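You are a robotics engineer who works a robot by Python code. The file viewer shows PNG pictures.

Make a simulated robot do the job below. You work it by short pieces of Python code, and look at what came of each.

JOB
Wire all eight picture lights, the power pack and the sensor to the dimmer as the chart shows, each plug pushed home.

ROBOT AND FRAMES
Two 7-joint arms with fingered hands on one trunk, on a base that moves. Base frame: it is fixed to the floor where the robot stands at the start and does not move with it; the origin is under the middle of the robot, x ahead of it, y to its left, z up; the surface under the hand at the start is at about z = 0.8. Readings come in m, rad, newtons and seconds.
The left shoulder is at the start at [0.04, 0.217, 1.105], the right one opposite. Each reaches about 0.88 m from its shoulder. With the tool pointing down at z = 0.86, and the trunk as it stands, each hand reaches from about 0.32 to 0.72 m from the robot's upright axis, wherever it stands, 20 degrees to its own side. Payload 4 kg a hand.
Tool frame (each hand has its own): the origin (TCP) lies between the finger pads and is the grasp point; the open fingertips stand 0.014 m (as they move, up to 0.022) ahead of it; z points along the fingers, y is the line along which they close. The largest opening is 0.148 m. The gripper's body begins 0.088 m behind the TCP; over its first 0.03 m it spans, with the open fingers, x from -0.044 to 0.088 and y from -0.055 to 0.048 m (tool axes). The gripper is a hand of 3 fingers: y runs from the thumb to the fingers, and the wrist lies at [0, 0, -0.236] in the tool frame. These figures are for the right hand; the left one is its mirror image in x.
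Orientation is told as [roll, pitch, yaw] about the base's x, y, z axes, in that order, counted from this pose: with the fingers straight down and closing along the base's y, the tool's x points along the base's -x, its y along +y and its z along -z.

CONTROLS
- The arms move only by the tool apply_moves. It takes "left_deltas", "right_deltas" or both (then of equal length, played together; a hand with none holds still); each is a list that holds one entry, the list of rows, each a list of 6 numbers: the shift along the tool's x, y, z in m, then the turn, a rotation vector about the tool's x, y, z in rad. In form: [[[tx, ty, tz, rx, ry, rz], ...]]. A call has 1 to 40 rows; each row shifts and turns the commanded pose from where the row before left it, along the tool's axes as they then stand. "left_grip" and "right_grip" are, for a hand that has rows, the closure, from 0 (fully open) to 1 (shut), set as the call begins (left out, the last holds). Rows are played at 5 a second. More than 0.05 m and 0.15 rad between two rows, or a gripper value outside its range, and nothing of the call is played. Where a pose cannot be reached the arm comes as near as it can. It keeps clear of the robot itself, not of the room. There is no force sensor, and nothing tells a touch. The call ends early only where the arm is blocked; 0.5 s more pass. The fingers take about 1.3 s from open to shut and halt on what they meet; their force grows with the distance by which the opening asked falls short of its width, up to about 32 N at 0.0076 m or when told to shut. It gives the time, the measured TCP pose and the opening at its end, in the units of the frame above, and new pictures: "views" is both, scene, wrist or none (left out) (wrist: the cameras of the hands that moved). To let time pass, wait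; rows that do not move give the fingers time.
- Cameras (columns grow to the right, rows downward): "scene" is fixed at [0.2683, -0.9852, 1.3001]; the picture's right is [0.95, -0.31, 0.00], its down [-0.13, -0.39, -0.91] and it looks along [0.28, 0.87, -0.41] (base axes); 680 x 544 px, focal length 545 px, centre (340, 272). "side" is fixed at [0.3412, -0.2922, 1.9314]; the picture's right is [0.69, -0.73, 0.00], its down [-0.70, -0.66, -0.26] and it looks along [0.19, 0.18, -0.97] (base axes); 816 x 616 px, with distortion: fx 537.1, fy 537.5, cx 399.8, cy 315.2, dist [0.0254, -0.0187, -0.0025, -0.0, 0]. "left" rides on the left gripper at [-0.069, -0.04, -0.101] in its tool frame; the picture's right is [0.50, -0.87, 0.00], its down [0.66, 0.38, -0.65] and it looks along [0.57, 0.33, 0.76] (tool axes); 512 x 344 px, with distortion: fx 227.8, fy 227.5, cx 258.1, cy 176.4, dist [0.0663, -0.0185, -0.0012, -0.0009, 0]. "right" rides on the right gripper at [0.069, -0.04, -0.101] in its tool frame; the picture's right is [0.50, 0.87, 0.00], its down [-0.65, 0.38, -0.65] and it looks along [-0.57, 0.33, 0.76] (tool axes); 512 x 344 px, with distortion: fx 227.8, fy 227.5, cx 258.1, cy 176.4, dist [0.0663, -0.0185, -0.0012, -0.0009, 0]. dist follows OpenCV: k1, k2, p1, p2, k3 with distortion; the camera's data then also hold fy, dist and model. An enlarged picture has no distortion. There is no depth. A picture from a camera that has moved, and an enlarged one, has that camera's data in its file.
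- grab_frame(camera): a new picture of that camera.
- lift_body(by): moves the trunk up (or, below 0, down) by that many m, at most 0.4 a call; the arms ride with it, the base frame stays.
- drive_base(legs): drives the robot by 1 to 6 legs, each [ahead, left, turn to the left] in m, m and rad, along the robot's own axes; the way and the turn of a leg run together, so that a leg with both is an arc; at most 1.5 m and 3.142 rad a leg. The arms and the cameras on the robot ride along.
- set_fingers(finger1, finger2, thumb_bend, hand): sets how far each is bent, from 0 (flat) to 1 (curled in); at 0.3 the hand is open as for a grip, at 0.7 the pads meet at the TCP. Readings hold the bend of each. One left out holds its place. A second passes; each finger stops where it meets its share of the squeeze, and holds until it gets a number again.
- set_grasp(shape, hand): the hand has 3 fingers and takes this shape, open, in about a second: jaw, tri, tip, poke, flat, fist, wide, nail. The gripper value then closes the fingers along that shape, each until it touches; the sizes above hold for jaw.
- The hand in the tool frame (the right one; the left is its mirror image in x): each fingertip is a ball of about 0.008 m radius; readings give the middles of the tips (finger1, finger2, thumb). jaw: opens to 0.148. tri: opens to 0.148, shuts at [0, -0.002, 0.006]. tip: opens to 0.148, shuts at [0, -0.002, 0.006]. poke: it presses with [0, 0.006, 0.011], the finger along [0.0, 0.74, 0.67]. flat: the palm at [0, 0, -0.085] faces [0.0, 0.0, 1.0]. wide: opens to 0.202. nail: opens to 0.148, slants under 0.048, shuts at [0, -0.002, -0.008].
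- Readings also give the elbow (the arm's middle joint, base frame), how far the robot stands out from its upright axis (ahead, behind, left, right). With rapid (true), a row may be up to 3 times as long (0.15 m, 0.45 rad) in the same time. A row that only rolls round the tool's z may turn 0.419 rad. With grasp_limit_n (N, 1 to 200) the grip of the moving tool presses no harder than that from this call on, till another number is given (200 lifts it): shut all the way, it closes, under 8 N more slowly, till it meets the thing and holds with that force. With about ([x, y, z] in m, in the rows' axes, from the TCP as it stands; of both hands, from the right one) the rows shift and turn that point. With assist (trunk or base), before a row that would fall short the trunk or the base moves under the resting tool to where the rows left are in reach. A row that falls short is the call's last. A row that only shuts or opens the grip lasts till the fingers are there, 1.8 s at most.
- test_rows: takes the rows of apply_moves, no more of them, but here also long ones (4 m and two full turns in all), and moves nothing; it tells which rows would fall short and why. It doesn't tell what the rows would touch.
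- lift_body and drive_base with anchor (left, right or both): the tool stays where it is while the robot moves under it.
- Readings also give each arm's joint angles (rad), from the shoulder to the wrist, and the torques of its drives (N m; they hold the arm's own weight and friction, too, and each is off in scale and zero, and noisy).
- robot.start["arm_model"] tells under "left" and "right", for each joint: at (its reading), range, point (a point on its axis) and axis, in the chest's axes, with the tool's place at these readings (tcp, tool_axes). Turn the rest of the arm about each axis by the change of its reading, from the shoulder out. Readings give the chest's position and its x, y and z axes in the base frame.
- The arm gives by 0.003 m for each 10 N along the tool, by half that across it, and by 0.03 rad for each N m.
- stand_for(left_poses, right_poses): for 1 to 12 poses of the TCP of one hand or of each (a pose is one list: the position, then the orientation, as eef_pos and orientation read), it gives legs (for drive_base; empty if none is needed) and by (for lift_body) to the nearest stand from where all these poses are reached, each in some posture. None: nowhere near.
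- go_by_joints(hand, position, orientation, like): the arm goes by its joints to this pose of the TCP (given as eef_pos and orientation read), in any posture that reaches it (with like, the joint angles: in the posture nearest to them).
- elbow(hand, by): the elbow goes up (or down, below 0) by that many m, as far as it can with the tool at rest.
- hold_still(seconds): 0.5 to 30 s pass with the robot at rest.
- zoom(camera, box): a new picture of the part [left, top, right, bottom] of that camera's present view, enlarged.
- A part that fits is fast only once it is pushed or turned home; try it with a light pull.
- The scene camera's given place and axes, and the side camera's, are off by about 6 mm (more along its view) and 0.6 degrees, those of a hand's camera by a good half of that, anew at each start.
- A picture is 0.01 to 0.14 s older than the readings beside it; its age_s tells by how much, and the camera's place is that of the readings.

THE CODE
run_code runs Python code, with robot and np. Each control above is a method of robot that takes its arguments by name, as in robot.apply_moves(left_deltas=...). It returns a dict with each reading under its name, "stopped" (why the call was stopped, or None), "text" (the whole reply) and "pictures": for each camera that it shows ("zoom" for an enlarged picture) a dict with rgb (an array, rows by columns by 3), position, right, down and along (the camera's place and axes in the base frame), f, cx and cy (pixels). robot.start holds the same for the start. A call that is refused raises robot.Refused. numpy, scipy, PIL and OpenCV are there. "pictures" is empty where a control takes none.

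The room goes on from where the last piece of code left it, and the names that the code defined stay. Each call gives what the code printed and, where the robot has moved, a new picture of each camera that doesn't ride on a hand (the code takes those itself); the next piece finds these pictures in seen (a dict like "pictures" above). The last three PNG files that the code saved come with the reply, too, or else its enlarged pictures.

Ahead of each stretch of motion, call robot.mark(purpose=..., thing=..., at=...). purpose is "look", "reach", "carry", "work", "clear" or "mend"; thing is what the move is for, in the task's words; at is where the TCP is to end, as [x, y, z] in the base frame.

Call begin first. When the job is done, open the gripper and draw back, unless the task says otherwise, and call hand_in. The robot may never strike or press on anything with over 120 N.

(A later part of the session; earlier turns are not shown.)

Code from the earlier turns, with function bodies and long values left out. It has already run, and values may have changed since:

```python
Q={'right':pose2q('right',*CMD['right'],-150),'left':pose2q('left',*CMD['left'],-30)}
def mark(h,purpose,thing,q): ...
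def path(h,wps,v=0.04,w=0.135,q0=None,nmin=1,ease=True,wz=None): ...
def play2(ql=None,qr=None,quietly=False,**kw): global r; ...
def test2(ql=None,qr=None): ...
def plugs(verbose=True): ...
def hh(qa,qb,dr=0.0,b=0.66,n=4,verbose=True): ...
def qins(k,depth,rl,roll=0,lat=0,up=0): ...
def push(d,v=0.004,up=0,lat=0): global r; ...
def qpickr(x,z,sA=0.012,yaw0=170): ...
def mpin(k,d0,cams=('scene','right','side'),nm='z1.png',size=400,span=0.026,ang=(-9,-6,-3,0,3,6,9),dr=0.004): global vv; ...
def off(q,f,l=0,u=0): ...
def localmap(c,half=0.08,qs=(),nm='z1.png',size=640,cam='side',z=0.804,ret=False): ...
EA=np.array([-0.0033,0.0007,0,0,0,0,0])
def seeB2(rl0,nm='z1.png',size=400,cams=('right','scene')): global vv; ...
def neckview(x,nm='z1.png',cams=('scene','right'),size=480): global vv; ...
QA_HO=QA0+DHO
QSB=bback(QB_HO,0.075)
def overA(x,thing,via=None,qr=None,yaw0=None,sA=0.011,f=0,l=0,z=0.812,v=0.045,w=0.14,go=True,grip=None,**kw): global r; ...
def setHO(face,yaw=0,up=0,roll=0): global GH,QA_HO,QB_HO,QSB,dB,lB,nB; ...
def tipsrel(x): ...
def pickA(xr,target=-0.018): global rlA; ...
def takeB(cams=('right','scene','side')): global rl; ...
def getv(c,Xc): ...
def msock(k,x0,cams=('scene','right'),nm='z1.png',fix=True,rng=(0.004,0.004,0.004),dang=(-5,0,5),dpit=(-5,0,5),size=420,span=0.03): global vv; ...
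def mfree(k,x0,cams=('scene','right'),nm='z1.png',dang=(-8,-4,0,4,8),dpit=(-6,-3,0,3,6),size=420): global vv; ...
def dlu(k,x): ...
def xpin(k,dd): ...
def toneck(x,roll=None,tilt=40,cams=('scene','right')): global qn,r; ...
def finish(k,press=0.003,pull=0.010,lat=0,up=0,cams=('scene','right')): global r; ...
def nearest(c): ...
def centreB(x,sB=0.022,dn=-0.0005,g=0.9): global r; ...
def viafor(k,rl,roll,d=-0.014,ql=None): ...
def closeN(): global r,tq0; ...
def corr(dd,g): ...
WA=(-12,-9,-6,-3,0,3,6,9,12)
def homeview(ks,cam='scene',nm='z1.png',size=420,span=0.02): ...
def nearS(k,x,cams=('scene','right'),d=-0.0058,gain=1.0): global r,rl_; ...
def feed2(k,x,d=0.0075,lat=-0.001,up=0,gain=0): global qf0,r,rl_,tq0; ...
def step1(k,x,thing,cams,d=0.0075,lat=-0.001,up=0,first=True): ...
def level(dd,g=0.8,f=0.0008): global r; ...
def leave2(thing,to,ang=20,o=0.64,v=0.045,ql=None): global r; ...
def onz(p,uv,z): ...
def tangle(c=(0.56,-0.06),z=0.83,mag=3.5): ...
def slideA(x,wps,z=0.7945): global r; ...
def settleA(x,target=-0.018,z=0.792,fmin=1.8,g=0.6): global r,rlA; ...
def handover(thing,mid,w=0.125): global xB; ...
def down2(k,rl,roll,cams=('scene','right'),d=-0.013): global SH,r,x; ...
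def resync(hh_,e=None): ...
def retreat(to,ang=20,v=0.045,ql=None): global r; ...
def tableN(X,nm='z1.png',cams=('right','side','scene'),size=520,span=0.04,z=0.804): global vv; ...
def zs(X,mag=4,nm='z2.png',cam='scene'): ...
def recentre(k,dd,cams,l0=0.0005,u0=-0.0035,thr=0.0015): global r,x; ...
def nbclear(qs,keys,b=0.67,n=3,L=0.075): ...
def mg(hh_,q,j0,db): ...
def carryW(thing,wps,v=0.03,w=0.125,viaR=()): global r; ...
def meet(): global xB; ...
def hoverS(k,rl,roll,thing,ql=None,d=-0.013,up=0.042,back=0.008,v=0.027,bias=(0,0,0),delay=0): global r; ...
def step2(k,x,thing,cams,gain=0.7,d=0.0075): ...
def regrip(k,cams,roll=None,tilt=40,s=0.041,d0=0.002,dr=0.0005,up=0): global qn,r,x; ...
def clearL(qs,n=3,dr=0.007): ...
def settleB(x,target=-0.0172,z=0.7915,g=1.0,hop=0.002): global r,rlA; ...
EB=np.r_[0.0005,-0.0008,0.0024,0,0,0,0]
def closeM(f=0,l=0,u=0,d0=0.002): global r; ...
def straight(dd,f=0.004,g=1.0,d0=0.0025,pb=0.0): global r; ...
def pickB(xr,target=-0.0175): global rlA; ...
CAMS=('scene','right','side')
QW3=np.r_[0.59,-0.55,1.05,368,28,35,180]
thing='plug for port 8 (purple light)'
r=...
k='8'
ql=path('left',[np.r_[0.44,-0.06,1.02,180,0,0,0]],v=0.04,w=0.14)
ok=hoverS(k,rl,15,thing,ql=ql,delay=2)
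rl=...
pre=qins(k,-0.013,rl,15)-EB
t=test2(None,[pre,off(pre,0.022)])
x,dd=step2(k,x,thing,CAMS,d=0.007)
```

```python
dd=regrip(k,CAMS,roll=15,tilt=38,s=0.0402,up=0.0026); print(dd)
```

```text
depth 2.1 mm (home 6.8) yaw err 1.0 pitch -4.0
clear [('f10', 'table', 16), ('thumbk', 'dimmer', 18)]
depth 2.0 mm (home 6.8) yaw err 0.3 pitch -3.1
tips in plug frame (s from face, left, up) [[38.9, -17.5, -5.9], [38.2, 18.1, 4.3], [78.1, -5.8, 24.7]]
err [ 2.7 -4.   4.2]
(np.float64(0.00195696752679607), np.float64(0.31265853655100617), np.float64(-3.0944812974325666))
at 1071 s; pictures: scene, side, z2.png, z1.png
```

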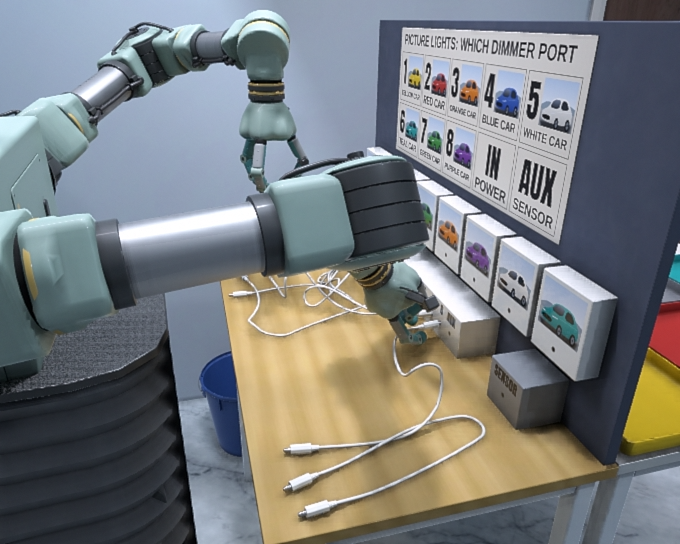

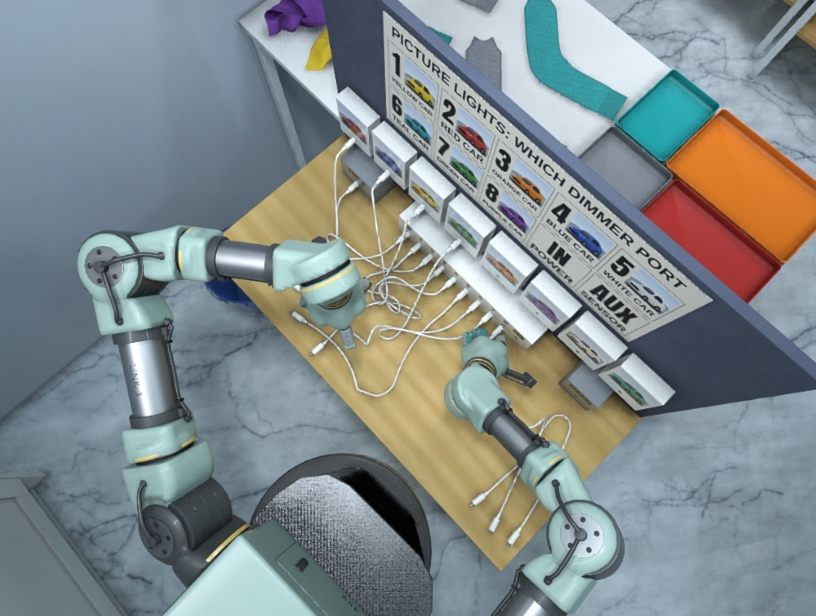

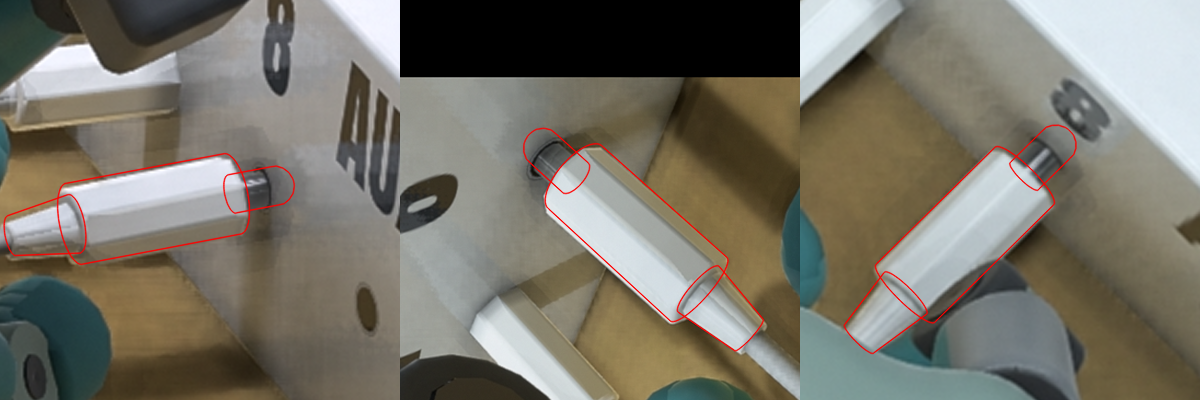

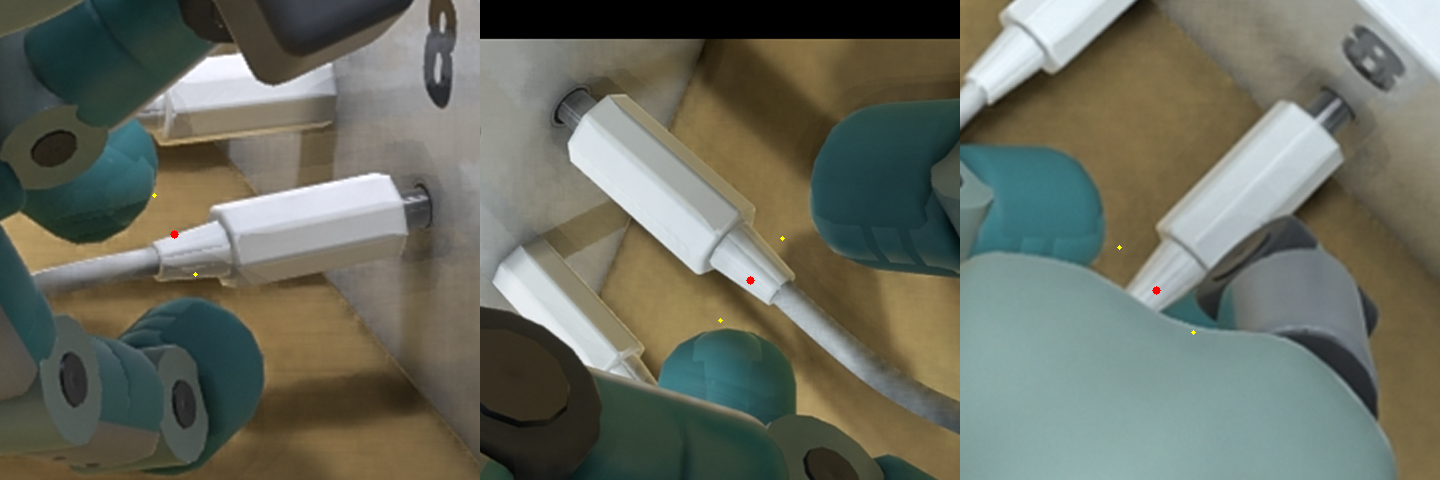

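```python
dd=closeM(f=-0.0003,u=-0.0008); print(dd)
```

```text
[[0.0083, 0.0032, 0.0067], [-0.0086, 0.0027, 0.007]] [ 2.1 -0.6  2. ]
sep 0.0169
depth 1.7 mm (home 6.8) yaw err 1.0 pitch -2.5
(np.float64(0.001664978703623891), np.float64(1.0043681892026965), np.float64(-2.4614835281341576))
at 1072 s; pictures: scene, side, z1.png
```

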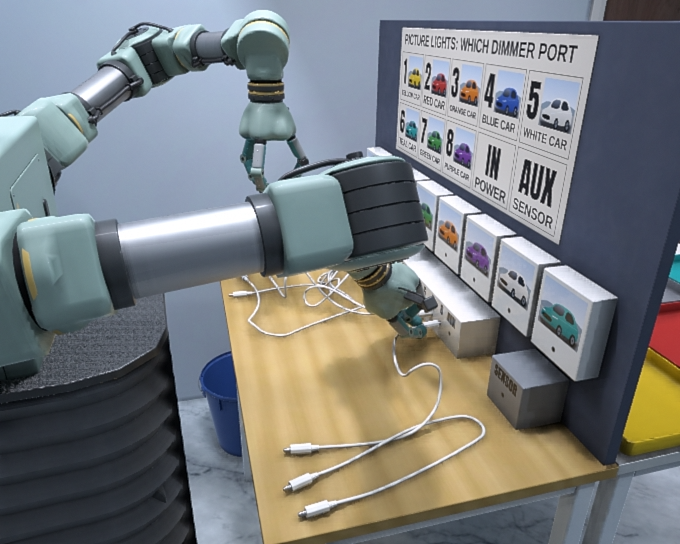

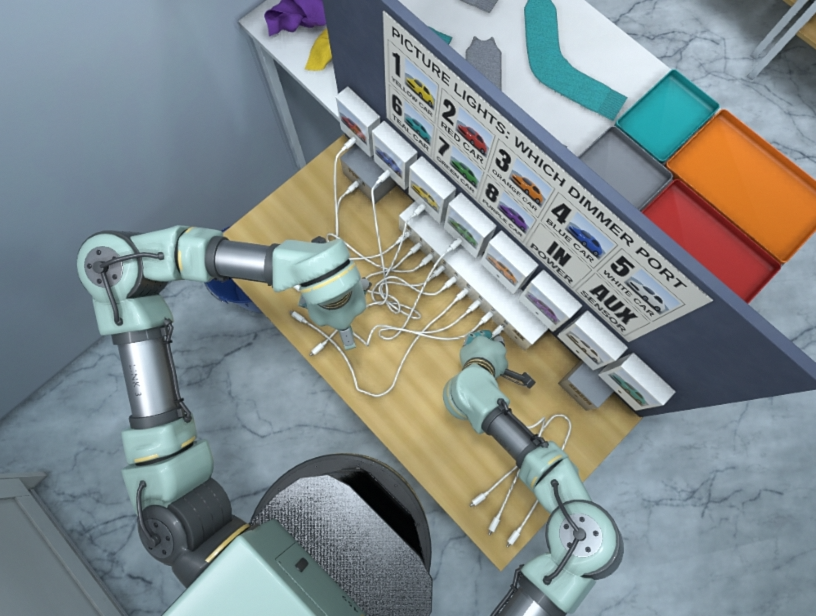

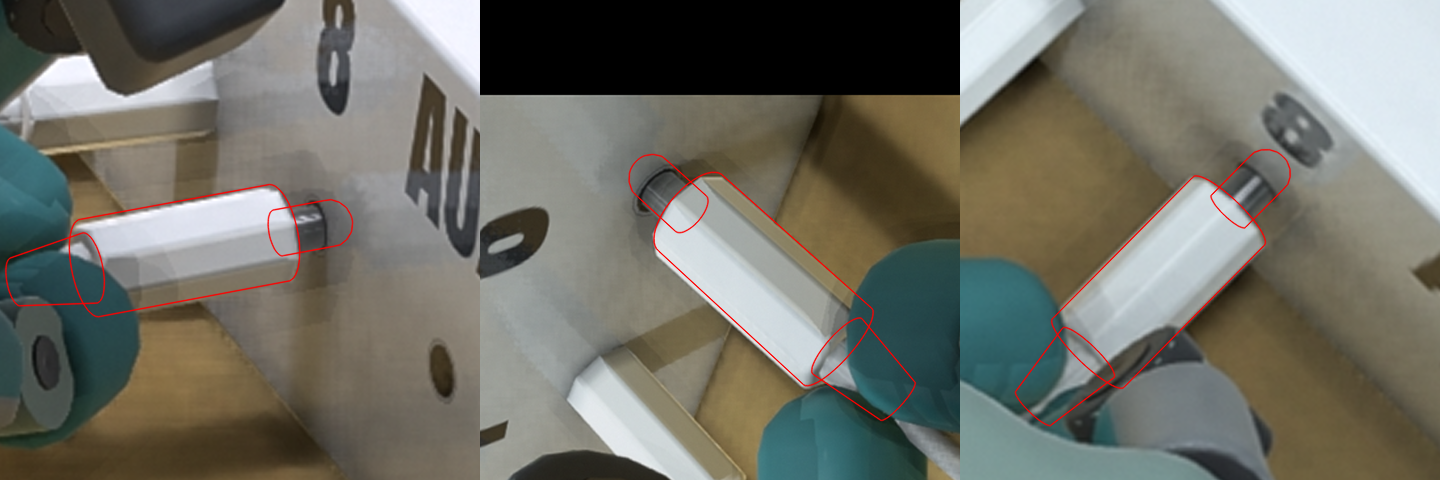

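```python
dd=straight(dd,f=0.0065,g=0.9,pb=0.5); t=np.array(r['right_fingertips'][:2]); print(t[0,0]-t[1,0])
```

```text
[[0.0085, 0.0046, 0.0068], [-0.008, 0.006, 0.0076]] F [ 3.1 -0.8  1.8]
depth 2.4 mm (home 6.8) yaw err -2.0 pitch -4.9
0.0165
at 1074 s; pictures: scene, side, z1.png
```

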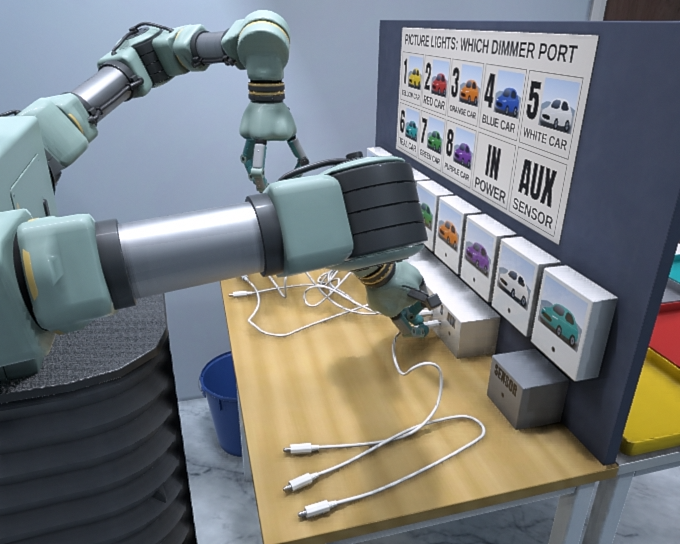

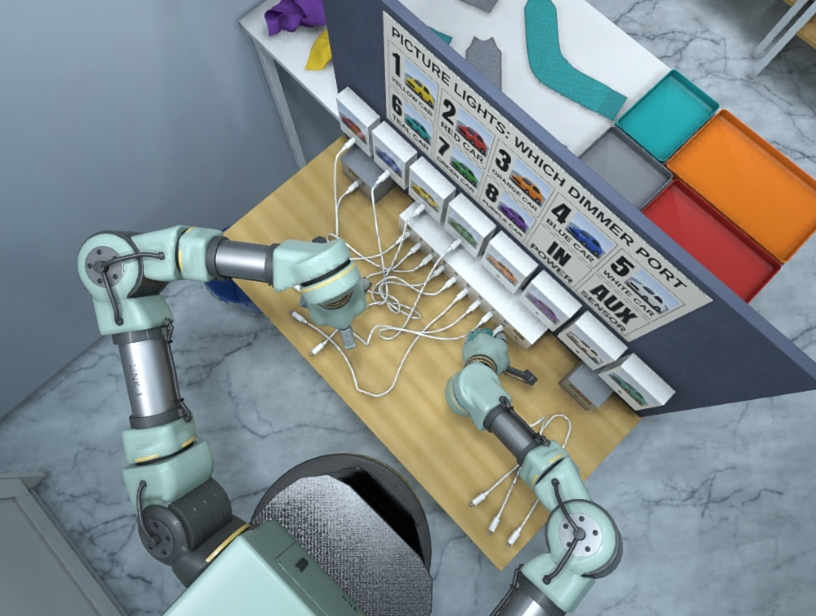

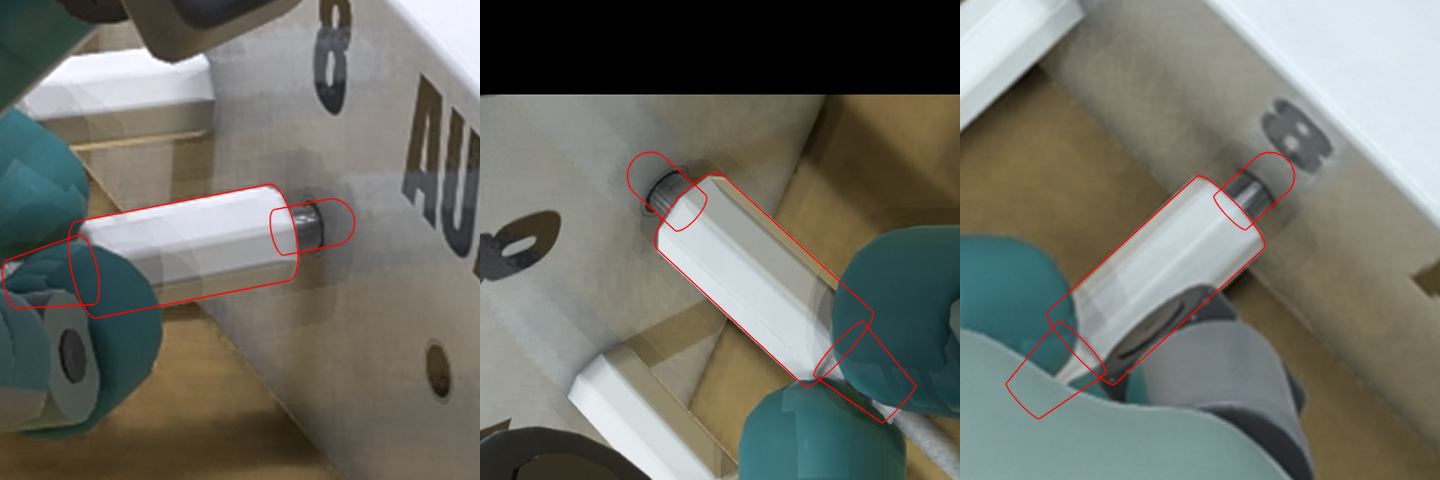

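```python
mark('right','mend',thing,Q['right'])
r=robot.set_fingers(finger1=0.655,finger2=0.655,hand='right'); q=off(Q['right'],-0.0065,-0.0005,-0.003); r=play2(None,[q,q],quietly=True)
dd=mpin(k,0.002,cams=CAMS,size=400,span=0.03,dr=0.001,ang=WA,nm='z2.png'); x=xpin(k,dd); tipsrel(x); neckview(x,cams=CAMS)
```

```text
depth 2.5 mm (home 6.8) yaw err -0.0 pitch -3.3
tips in plug frame (s from face, left, up) [[39.4, -15.1, -6.2], [38.7, 13.8, 2.3], [80.0, -6.1, 22.7]]
at 1075 s; pictures: scene, side, z2.png, z1.png
```

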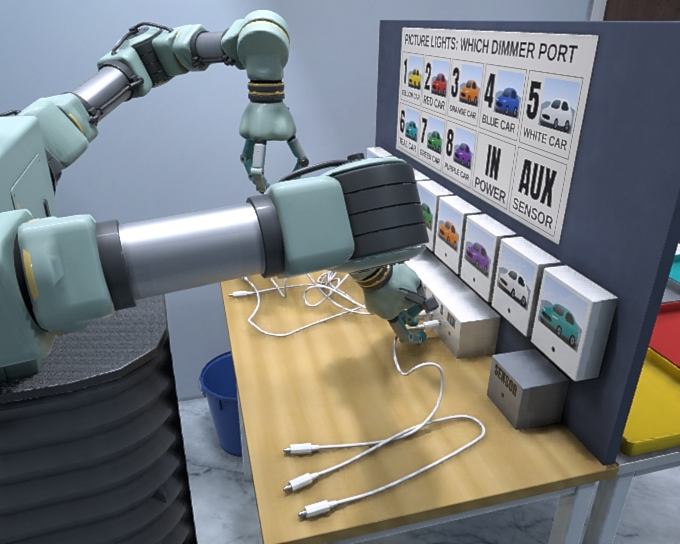

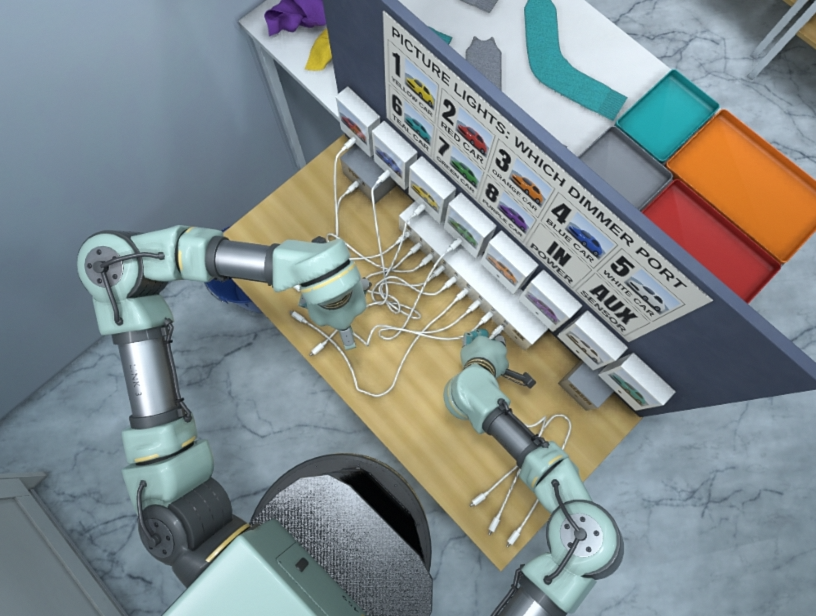

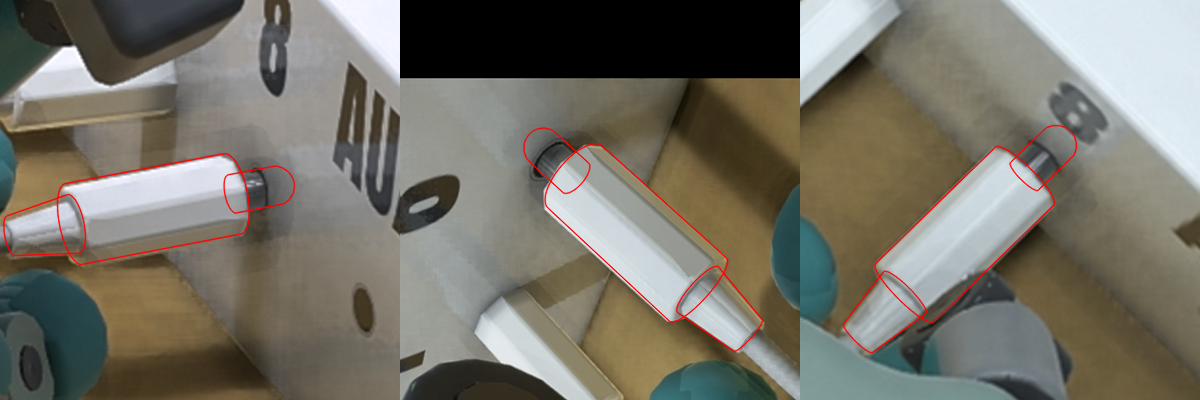

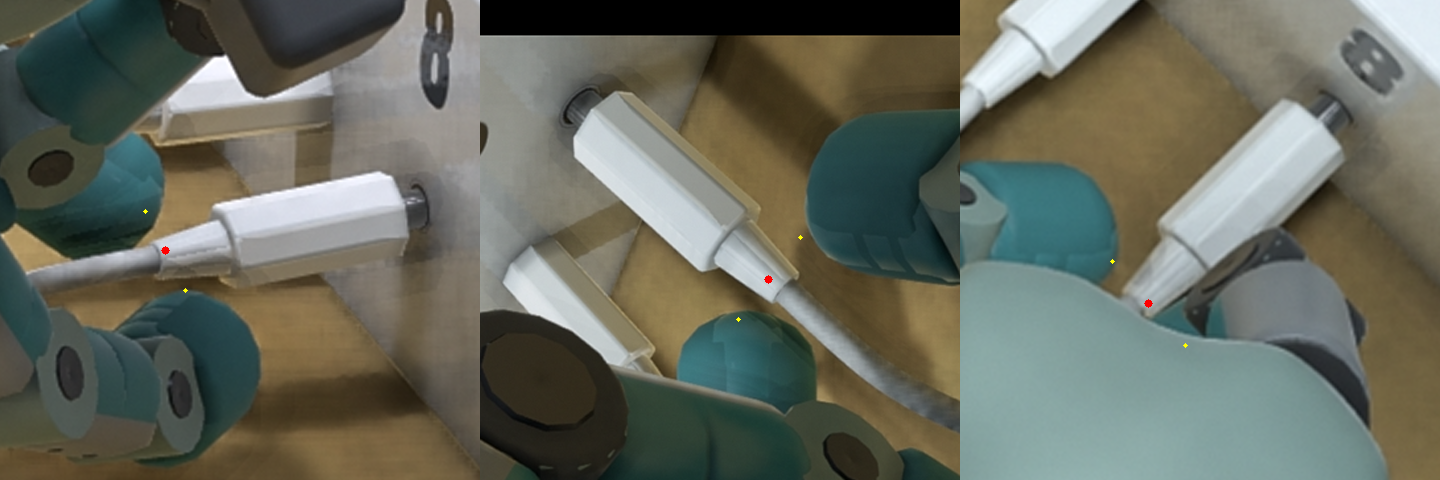

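```python
mark('right','work',thing,off(Q['right'],0.012)); dd=closeM(f=0.001,l=0.0005,u=0.0); print(dd)
```

```text
[[0.0092, 0.0032, 0.0059], [-0.0075, 0.0034, 0.0054]] [ 4.  -0.1 -0.5]
sep 0.0167
depth 2.3 mm (home 6.8) yaw err 3.5 pitch 0.1
(np.float64(0.002287851082399461), np.float64(3.512511465468796), np.float64(0.08319873806288298))
at 1077 s; pictures: scene, side, z1.png
```

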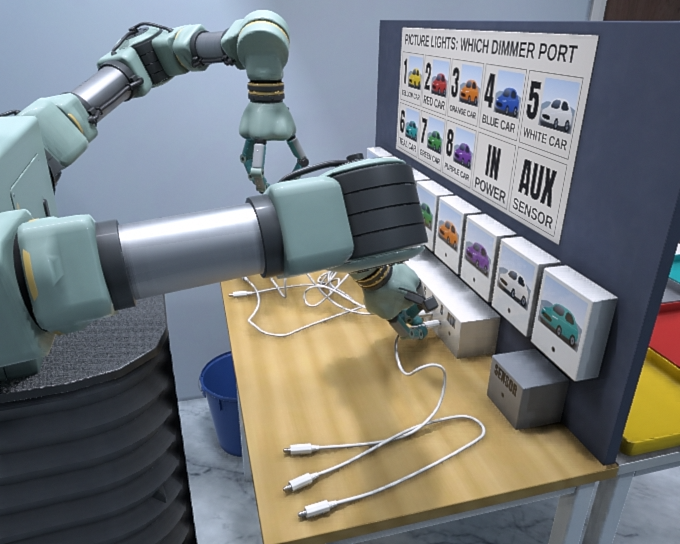

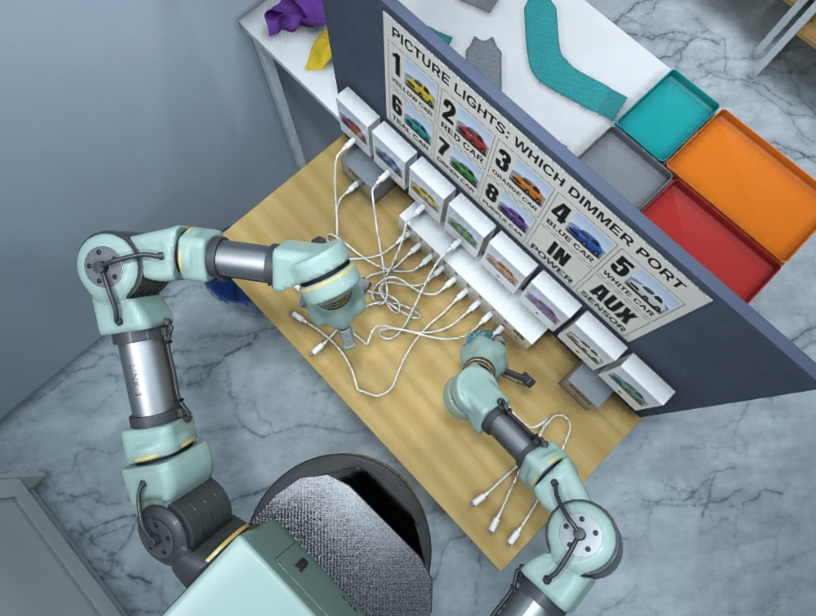

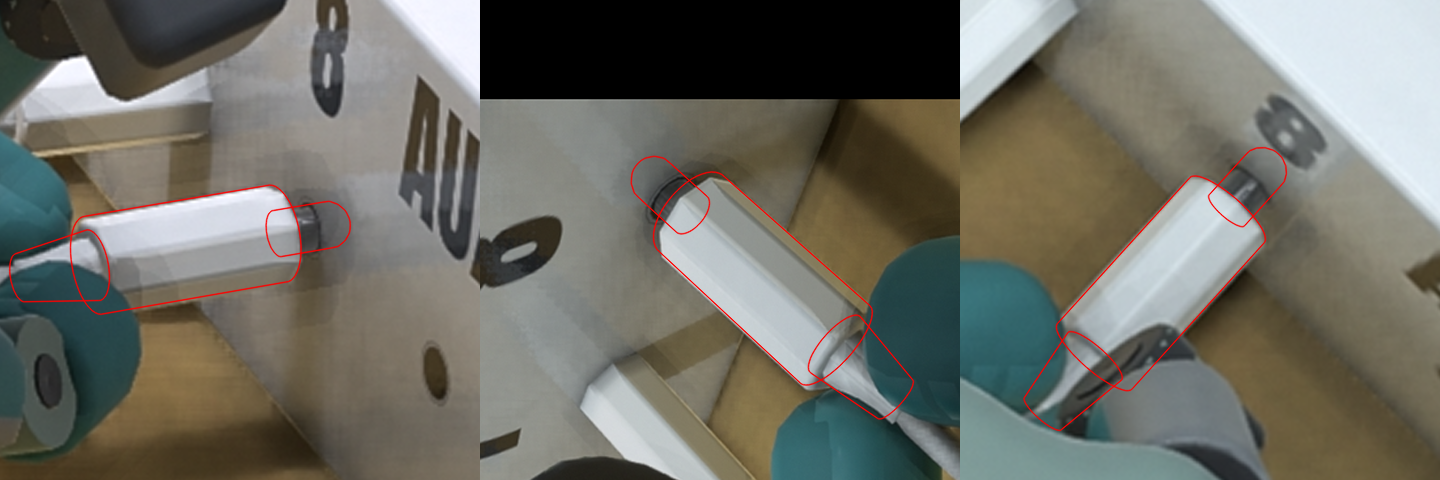

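```python
dd=straight(dd,f=0.0055,g=0.6,pb=0.8); t=np.array(r['right_fingertips'][:2]); print(t[0,0]-t[1,0])
```

```text
[[0.009, 0.007, 0.0071], [-0.0086, 0.0055, 0.0072]] F [ 8.5  0.2 -0.4]
depth 2.4 mm (home 6.8) yaw err -2.8 pitch -5.6
0.017599999999999998
at 1079 s; pictures: scene, side, z1.png
```

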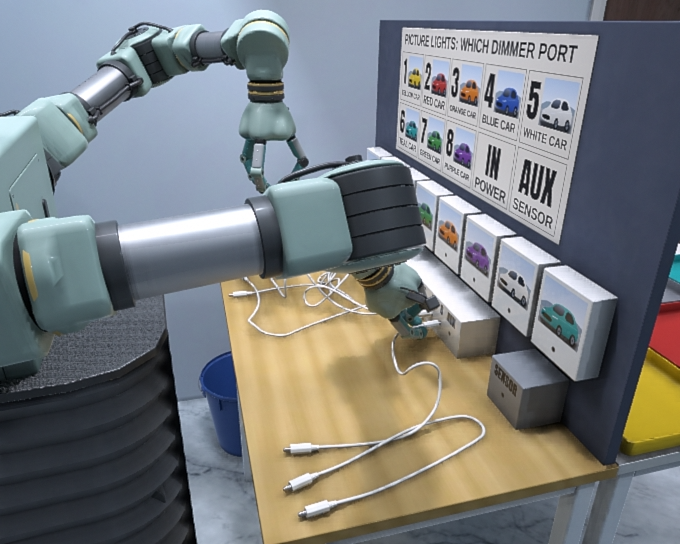

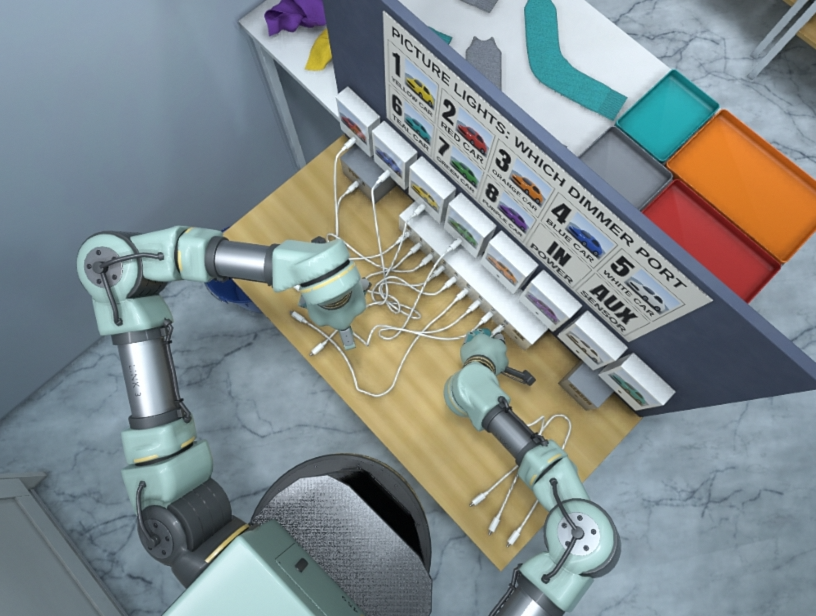

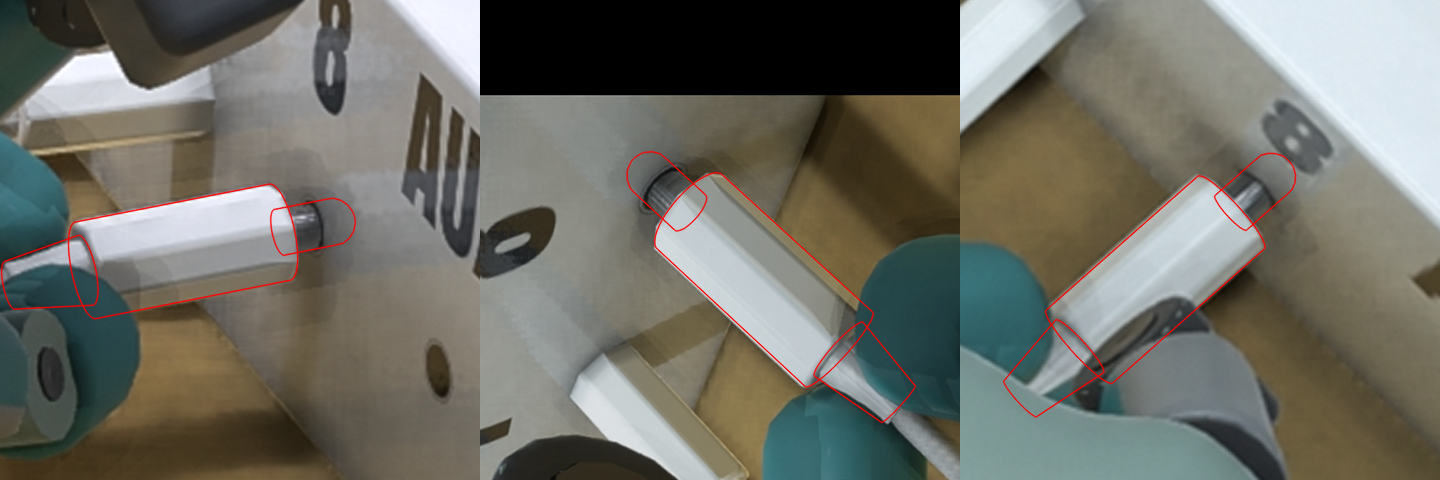

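```python
push(0.004,v=0.003,up=0.0028,lat=-0.0013); dd=mpin(k,0.004,cams=CAMS,dr=0.003,ang=WA,size=480,span=0.03); t=np.array(r['right_fingertips'][:2]); print(t[0,0]-t[1,0])
```

```text
right t 1080.0 rows 3 err [-2.  -3.3  3.4] [-10.   3.  -2.] q [ 1.69  0.05 -2.05  1.51 -2.5   1.11  1.67] [0.7, 0.7, 1.0]
[[0.0093, 0.0012, 0.0055], [-0.0086, 0.0017, 0.0058]] F [11.7 -0.6 -0.7]
depth 5.9 mm (home 6.8) yaw err 1.8 pitch 5.3
0.0179
at 1080 s; pictures: scene, side, z1.png
```

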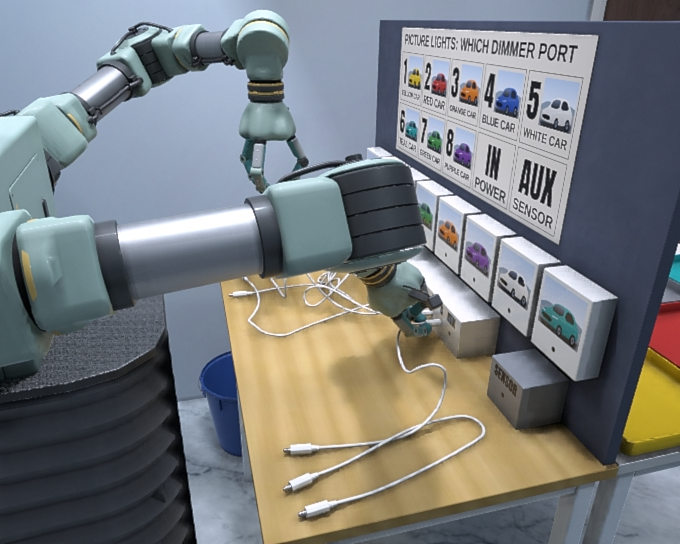

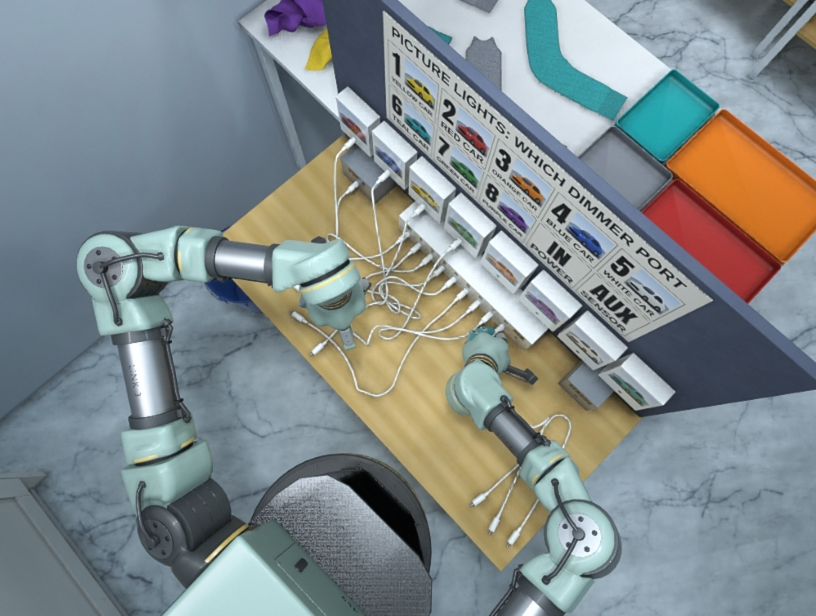

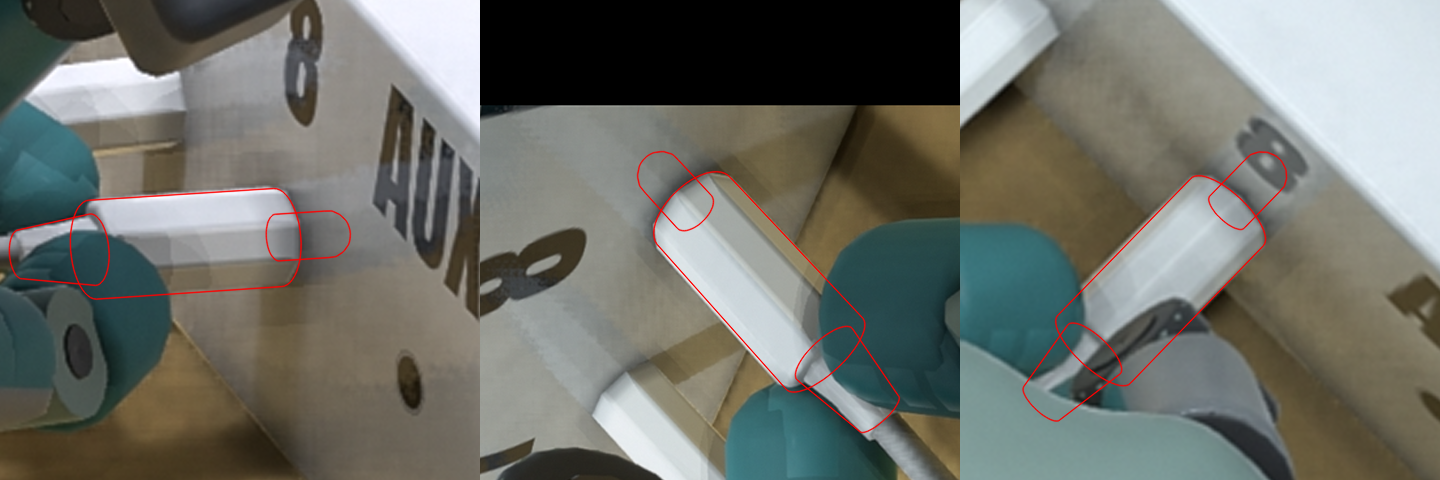

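```python
push(0.003,v=0.002,up=-0.0015,lat=0.0004); dd=mpin(k,0.006,cams=CAMS,dr=0.0015,ang=WA,size=480,span=0.03,nm='z2.png'); t=np.array(r['right_fingertips'][:2]); print(t[0,0]-t[1,0]); homeview(['7','8'])
```

```text
right t 1081.0 rows 3 err [-4.6 -2.1  1.8] [-11.   1.  -1.] q [ 1.69  0.05 -2.05  1.5  -2.5   1.1   1.66] [0.7, 0.7, 1.0]
[[0.0086, 0.0014, 0.0051], [-0.0096, 0.0008, 0.0055]] F [13.4 -0.6 -0.5]
depth 6.6 mm (home 6.8) yaw err 1.5 pitch 2.4
0.0182
at 1081 s; pictures: scene, side, z2.png, z1.png
```

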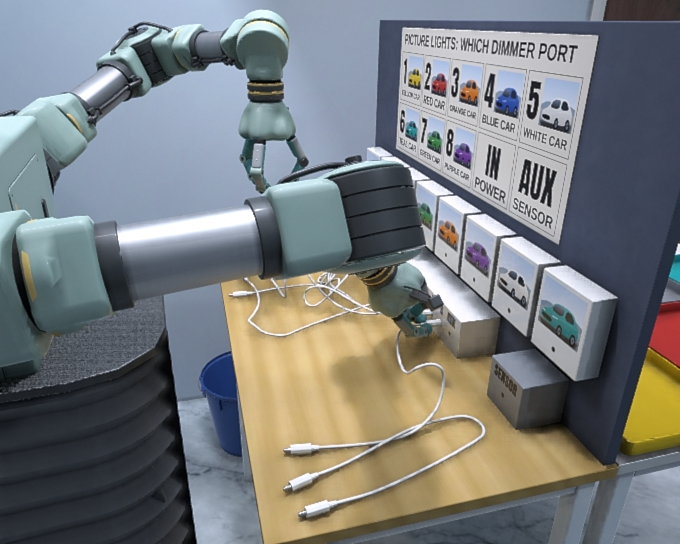

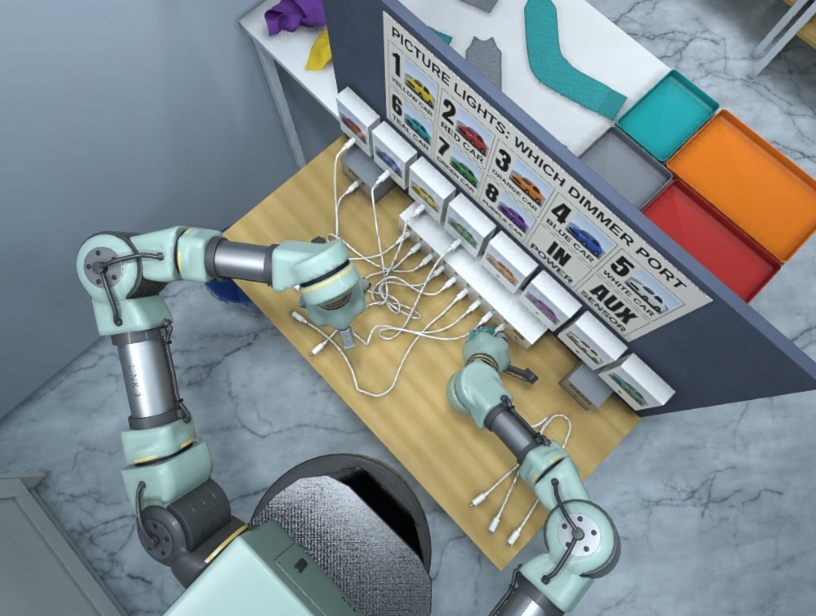

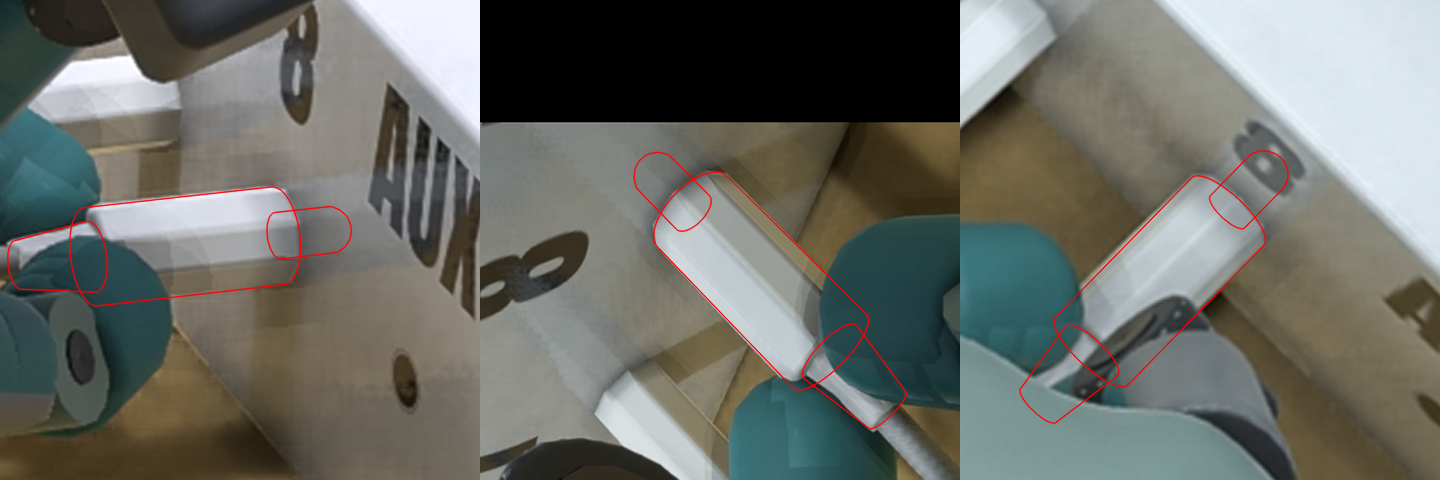

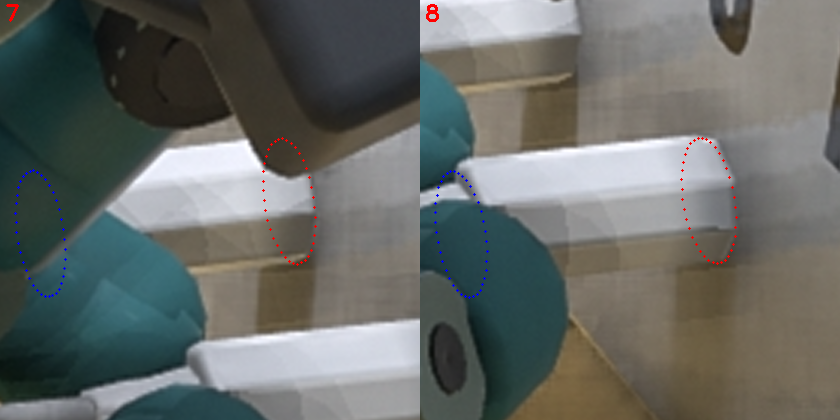

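```python
print(leave2(thing,QW3,o=0.635,v=0.045)); homeview(['7','8'],cam='side',nm='z2.png')
PL=plugs(False); 
for c in ([0.37,-0.467],[0.355,-0.515],[0.363,-0.553]): print(nearest(c))
xJ1=nearest([0.355,-0.515]); xJ2=nearest([0.363,-0.553]); localmap([0.5,-0.45],0.2,[qpickr(xJ1,0.8,0.011,270),qpickr(xJ2,0.8,0.011,270)],size=900)
```

```text
pull [ 4.  -2.1  0.7]
True
[  0.3691  -0.4582   0.8067 167.8508  -0.0012]
[   0.3548   -0.5194    0.8067 -166.9492    0.0002]
[   0.3622   -0.5592    0.8067 -176.3124   -0.0066]
at 1086 s; pictures: scene, side, z2.png, z1.png
```

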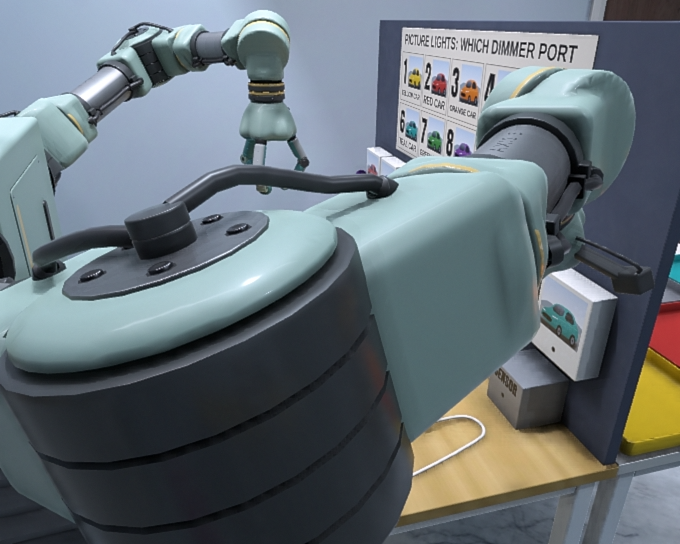

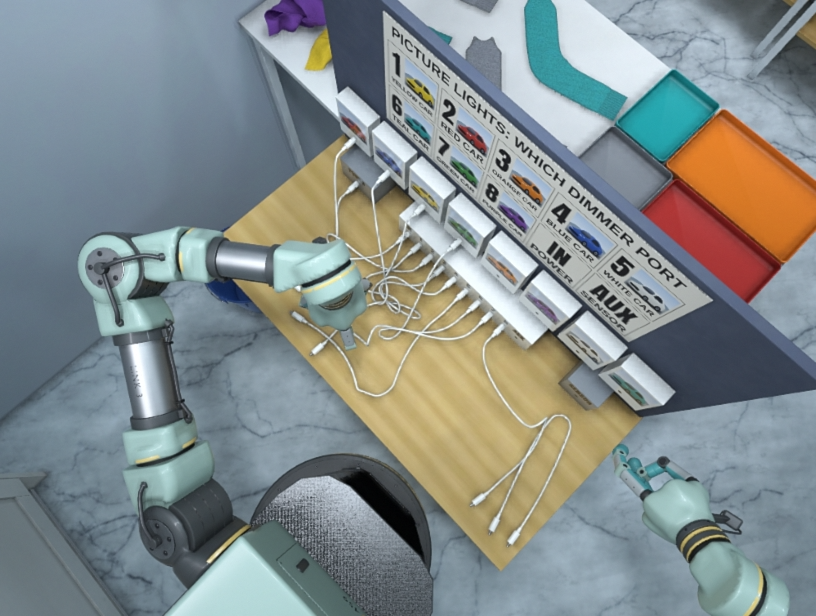

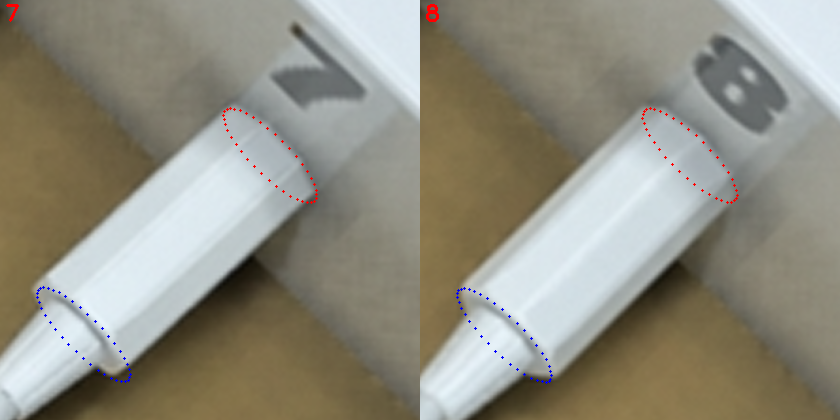

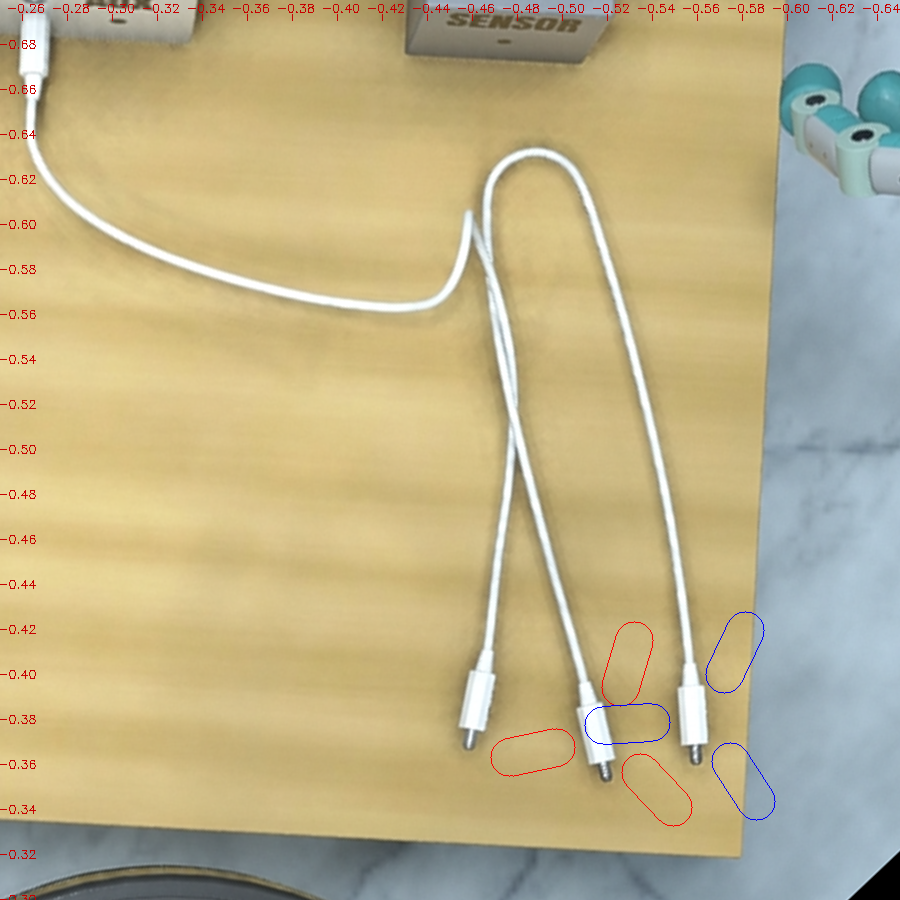

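```python
print(r['right_elbow'],r['left_joint angles'])
thing='plug for AUX (sensor)'
x=xJ1.copy(); x[3]+=360
setHO((0.585,-0.33,0.975),18); print(QA_HO.round(3),QSB.round(3))
q1=qpickr(x,0.808,0.011,280)-EA; q2=q1.copy(); q2[2]=0.7915; print(q1)
via=[np.r_[0.43,-0.3,0.96,225,0,0,0]]
ql=path('left',via+[q1+np.r_[0.005,0.03,0.05,-8,0,0,0],q1],v=0.045,w=0.14); print(len(ql),test2(np.vstack([ql,[q2]]),None)[:400])
wps=[np.r_[0.40,-0.515,0.88,272,0,0,0],np.r_[0.46,-0.46,0.93,225,-5,0,0],np.r_[0.535,-0.385,0.945,165,-16,0,0]]
qq=path('left',[q1+np.r_[0.005,0.03,0.05,-8,0,0,0],q1,q2]+wps+[QA_HO],v=0.1,w=0.35); print(len(qq),test2(qq,None)[:400])
print(hh([q1]+wps,[Q['right']]*4,b=0.635))
```

```text
[0.271, -0.8485, 1.2022] [2.161, 0.955, -1.838, 1.965, -1.861, 2.03, 0.305]
[  0.577  -0.334   0.956 108.    -45.      0.      0.   ] [  0.526  -0.392   1.    378.     40.     54.    180.   ]
[  0.378   -0.527    0.808  283.0508   0.       0.       0.    ]
15 every row is in reach
16 every row is in reach
[]
0.03
at 1086 s; pictures: scene, side
```

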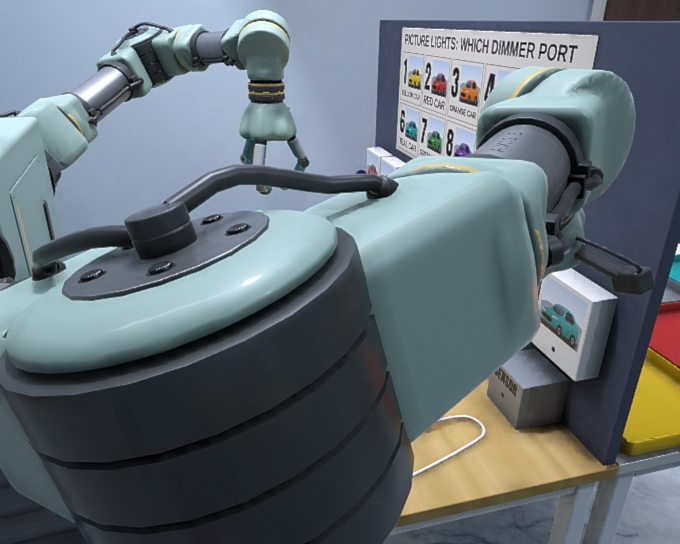

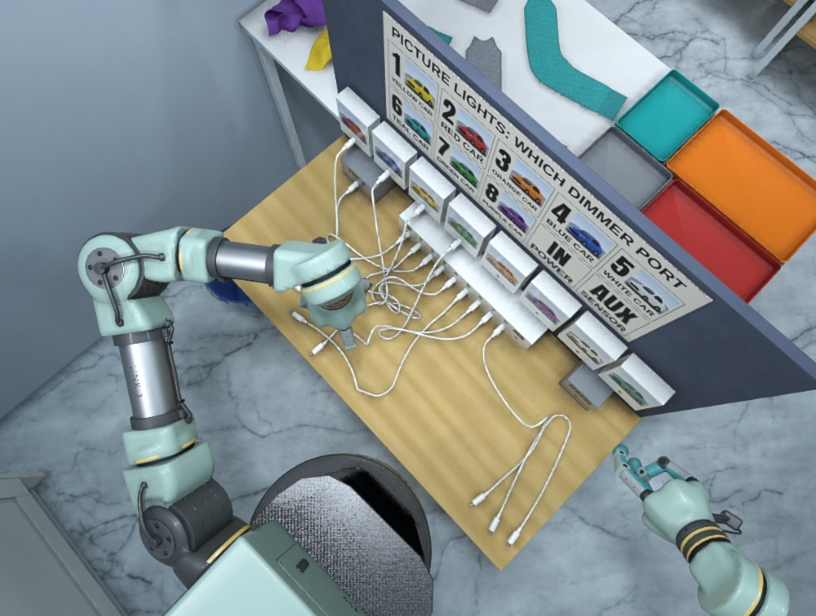

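```python
xr=overA(x,thing,yaw0=280,z=0.808,via=via,v=0.045)
```

```text
15 clear 0.03 every row is in reach
seen [  0.3547  -0.518    0.8067 193.4774  -0.0049] shift [-0.0001  0.0014 -0.      0.4266 -0.0051]
at 1090 s; pictures: scene, side, z1.png
```

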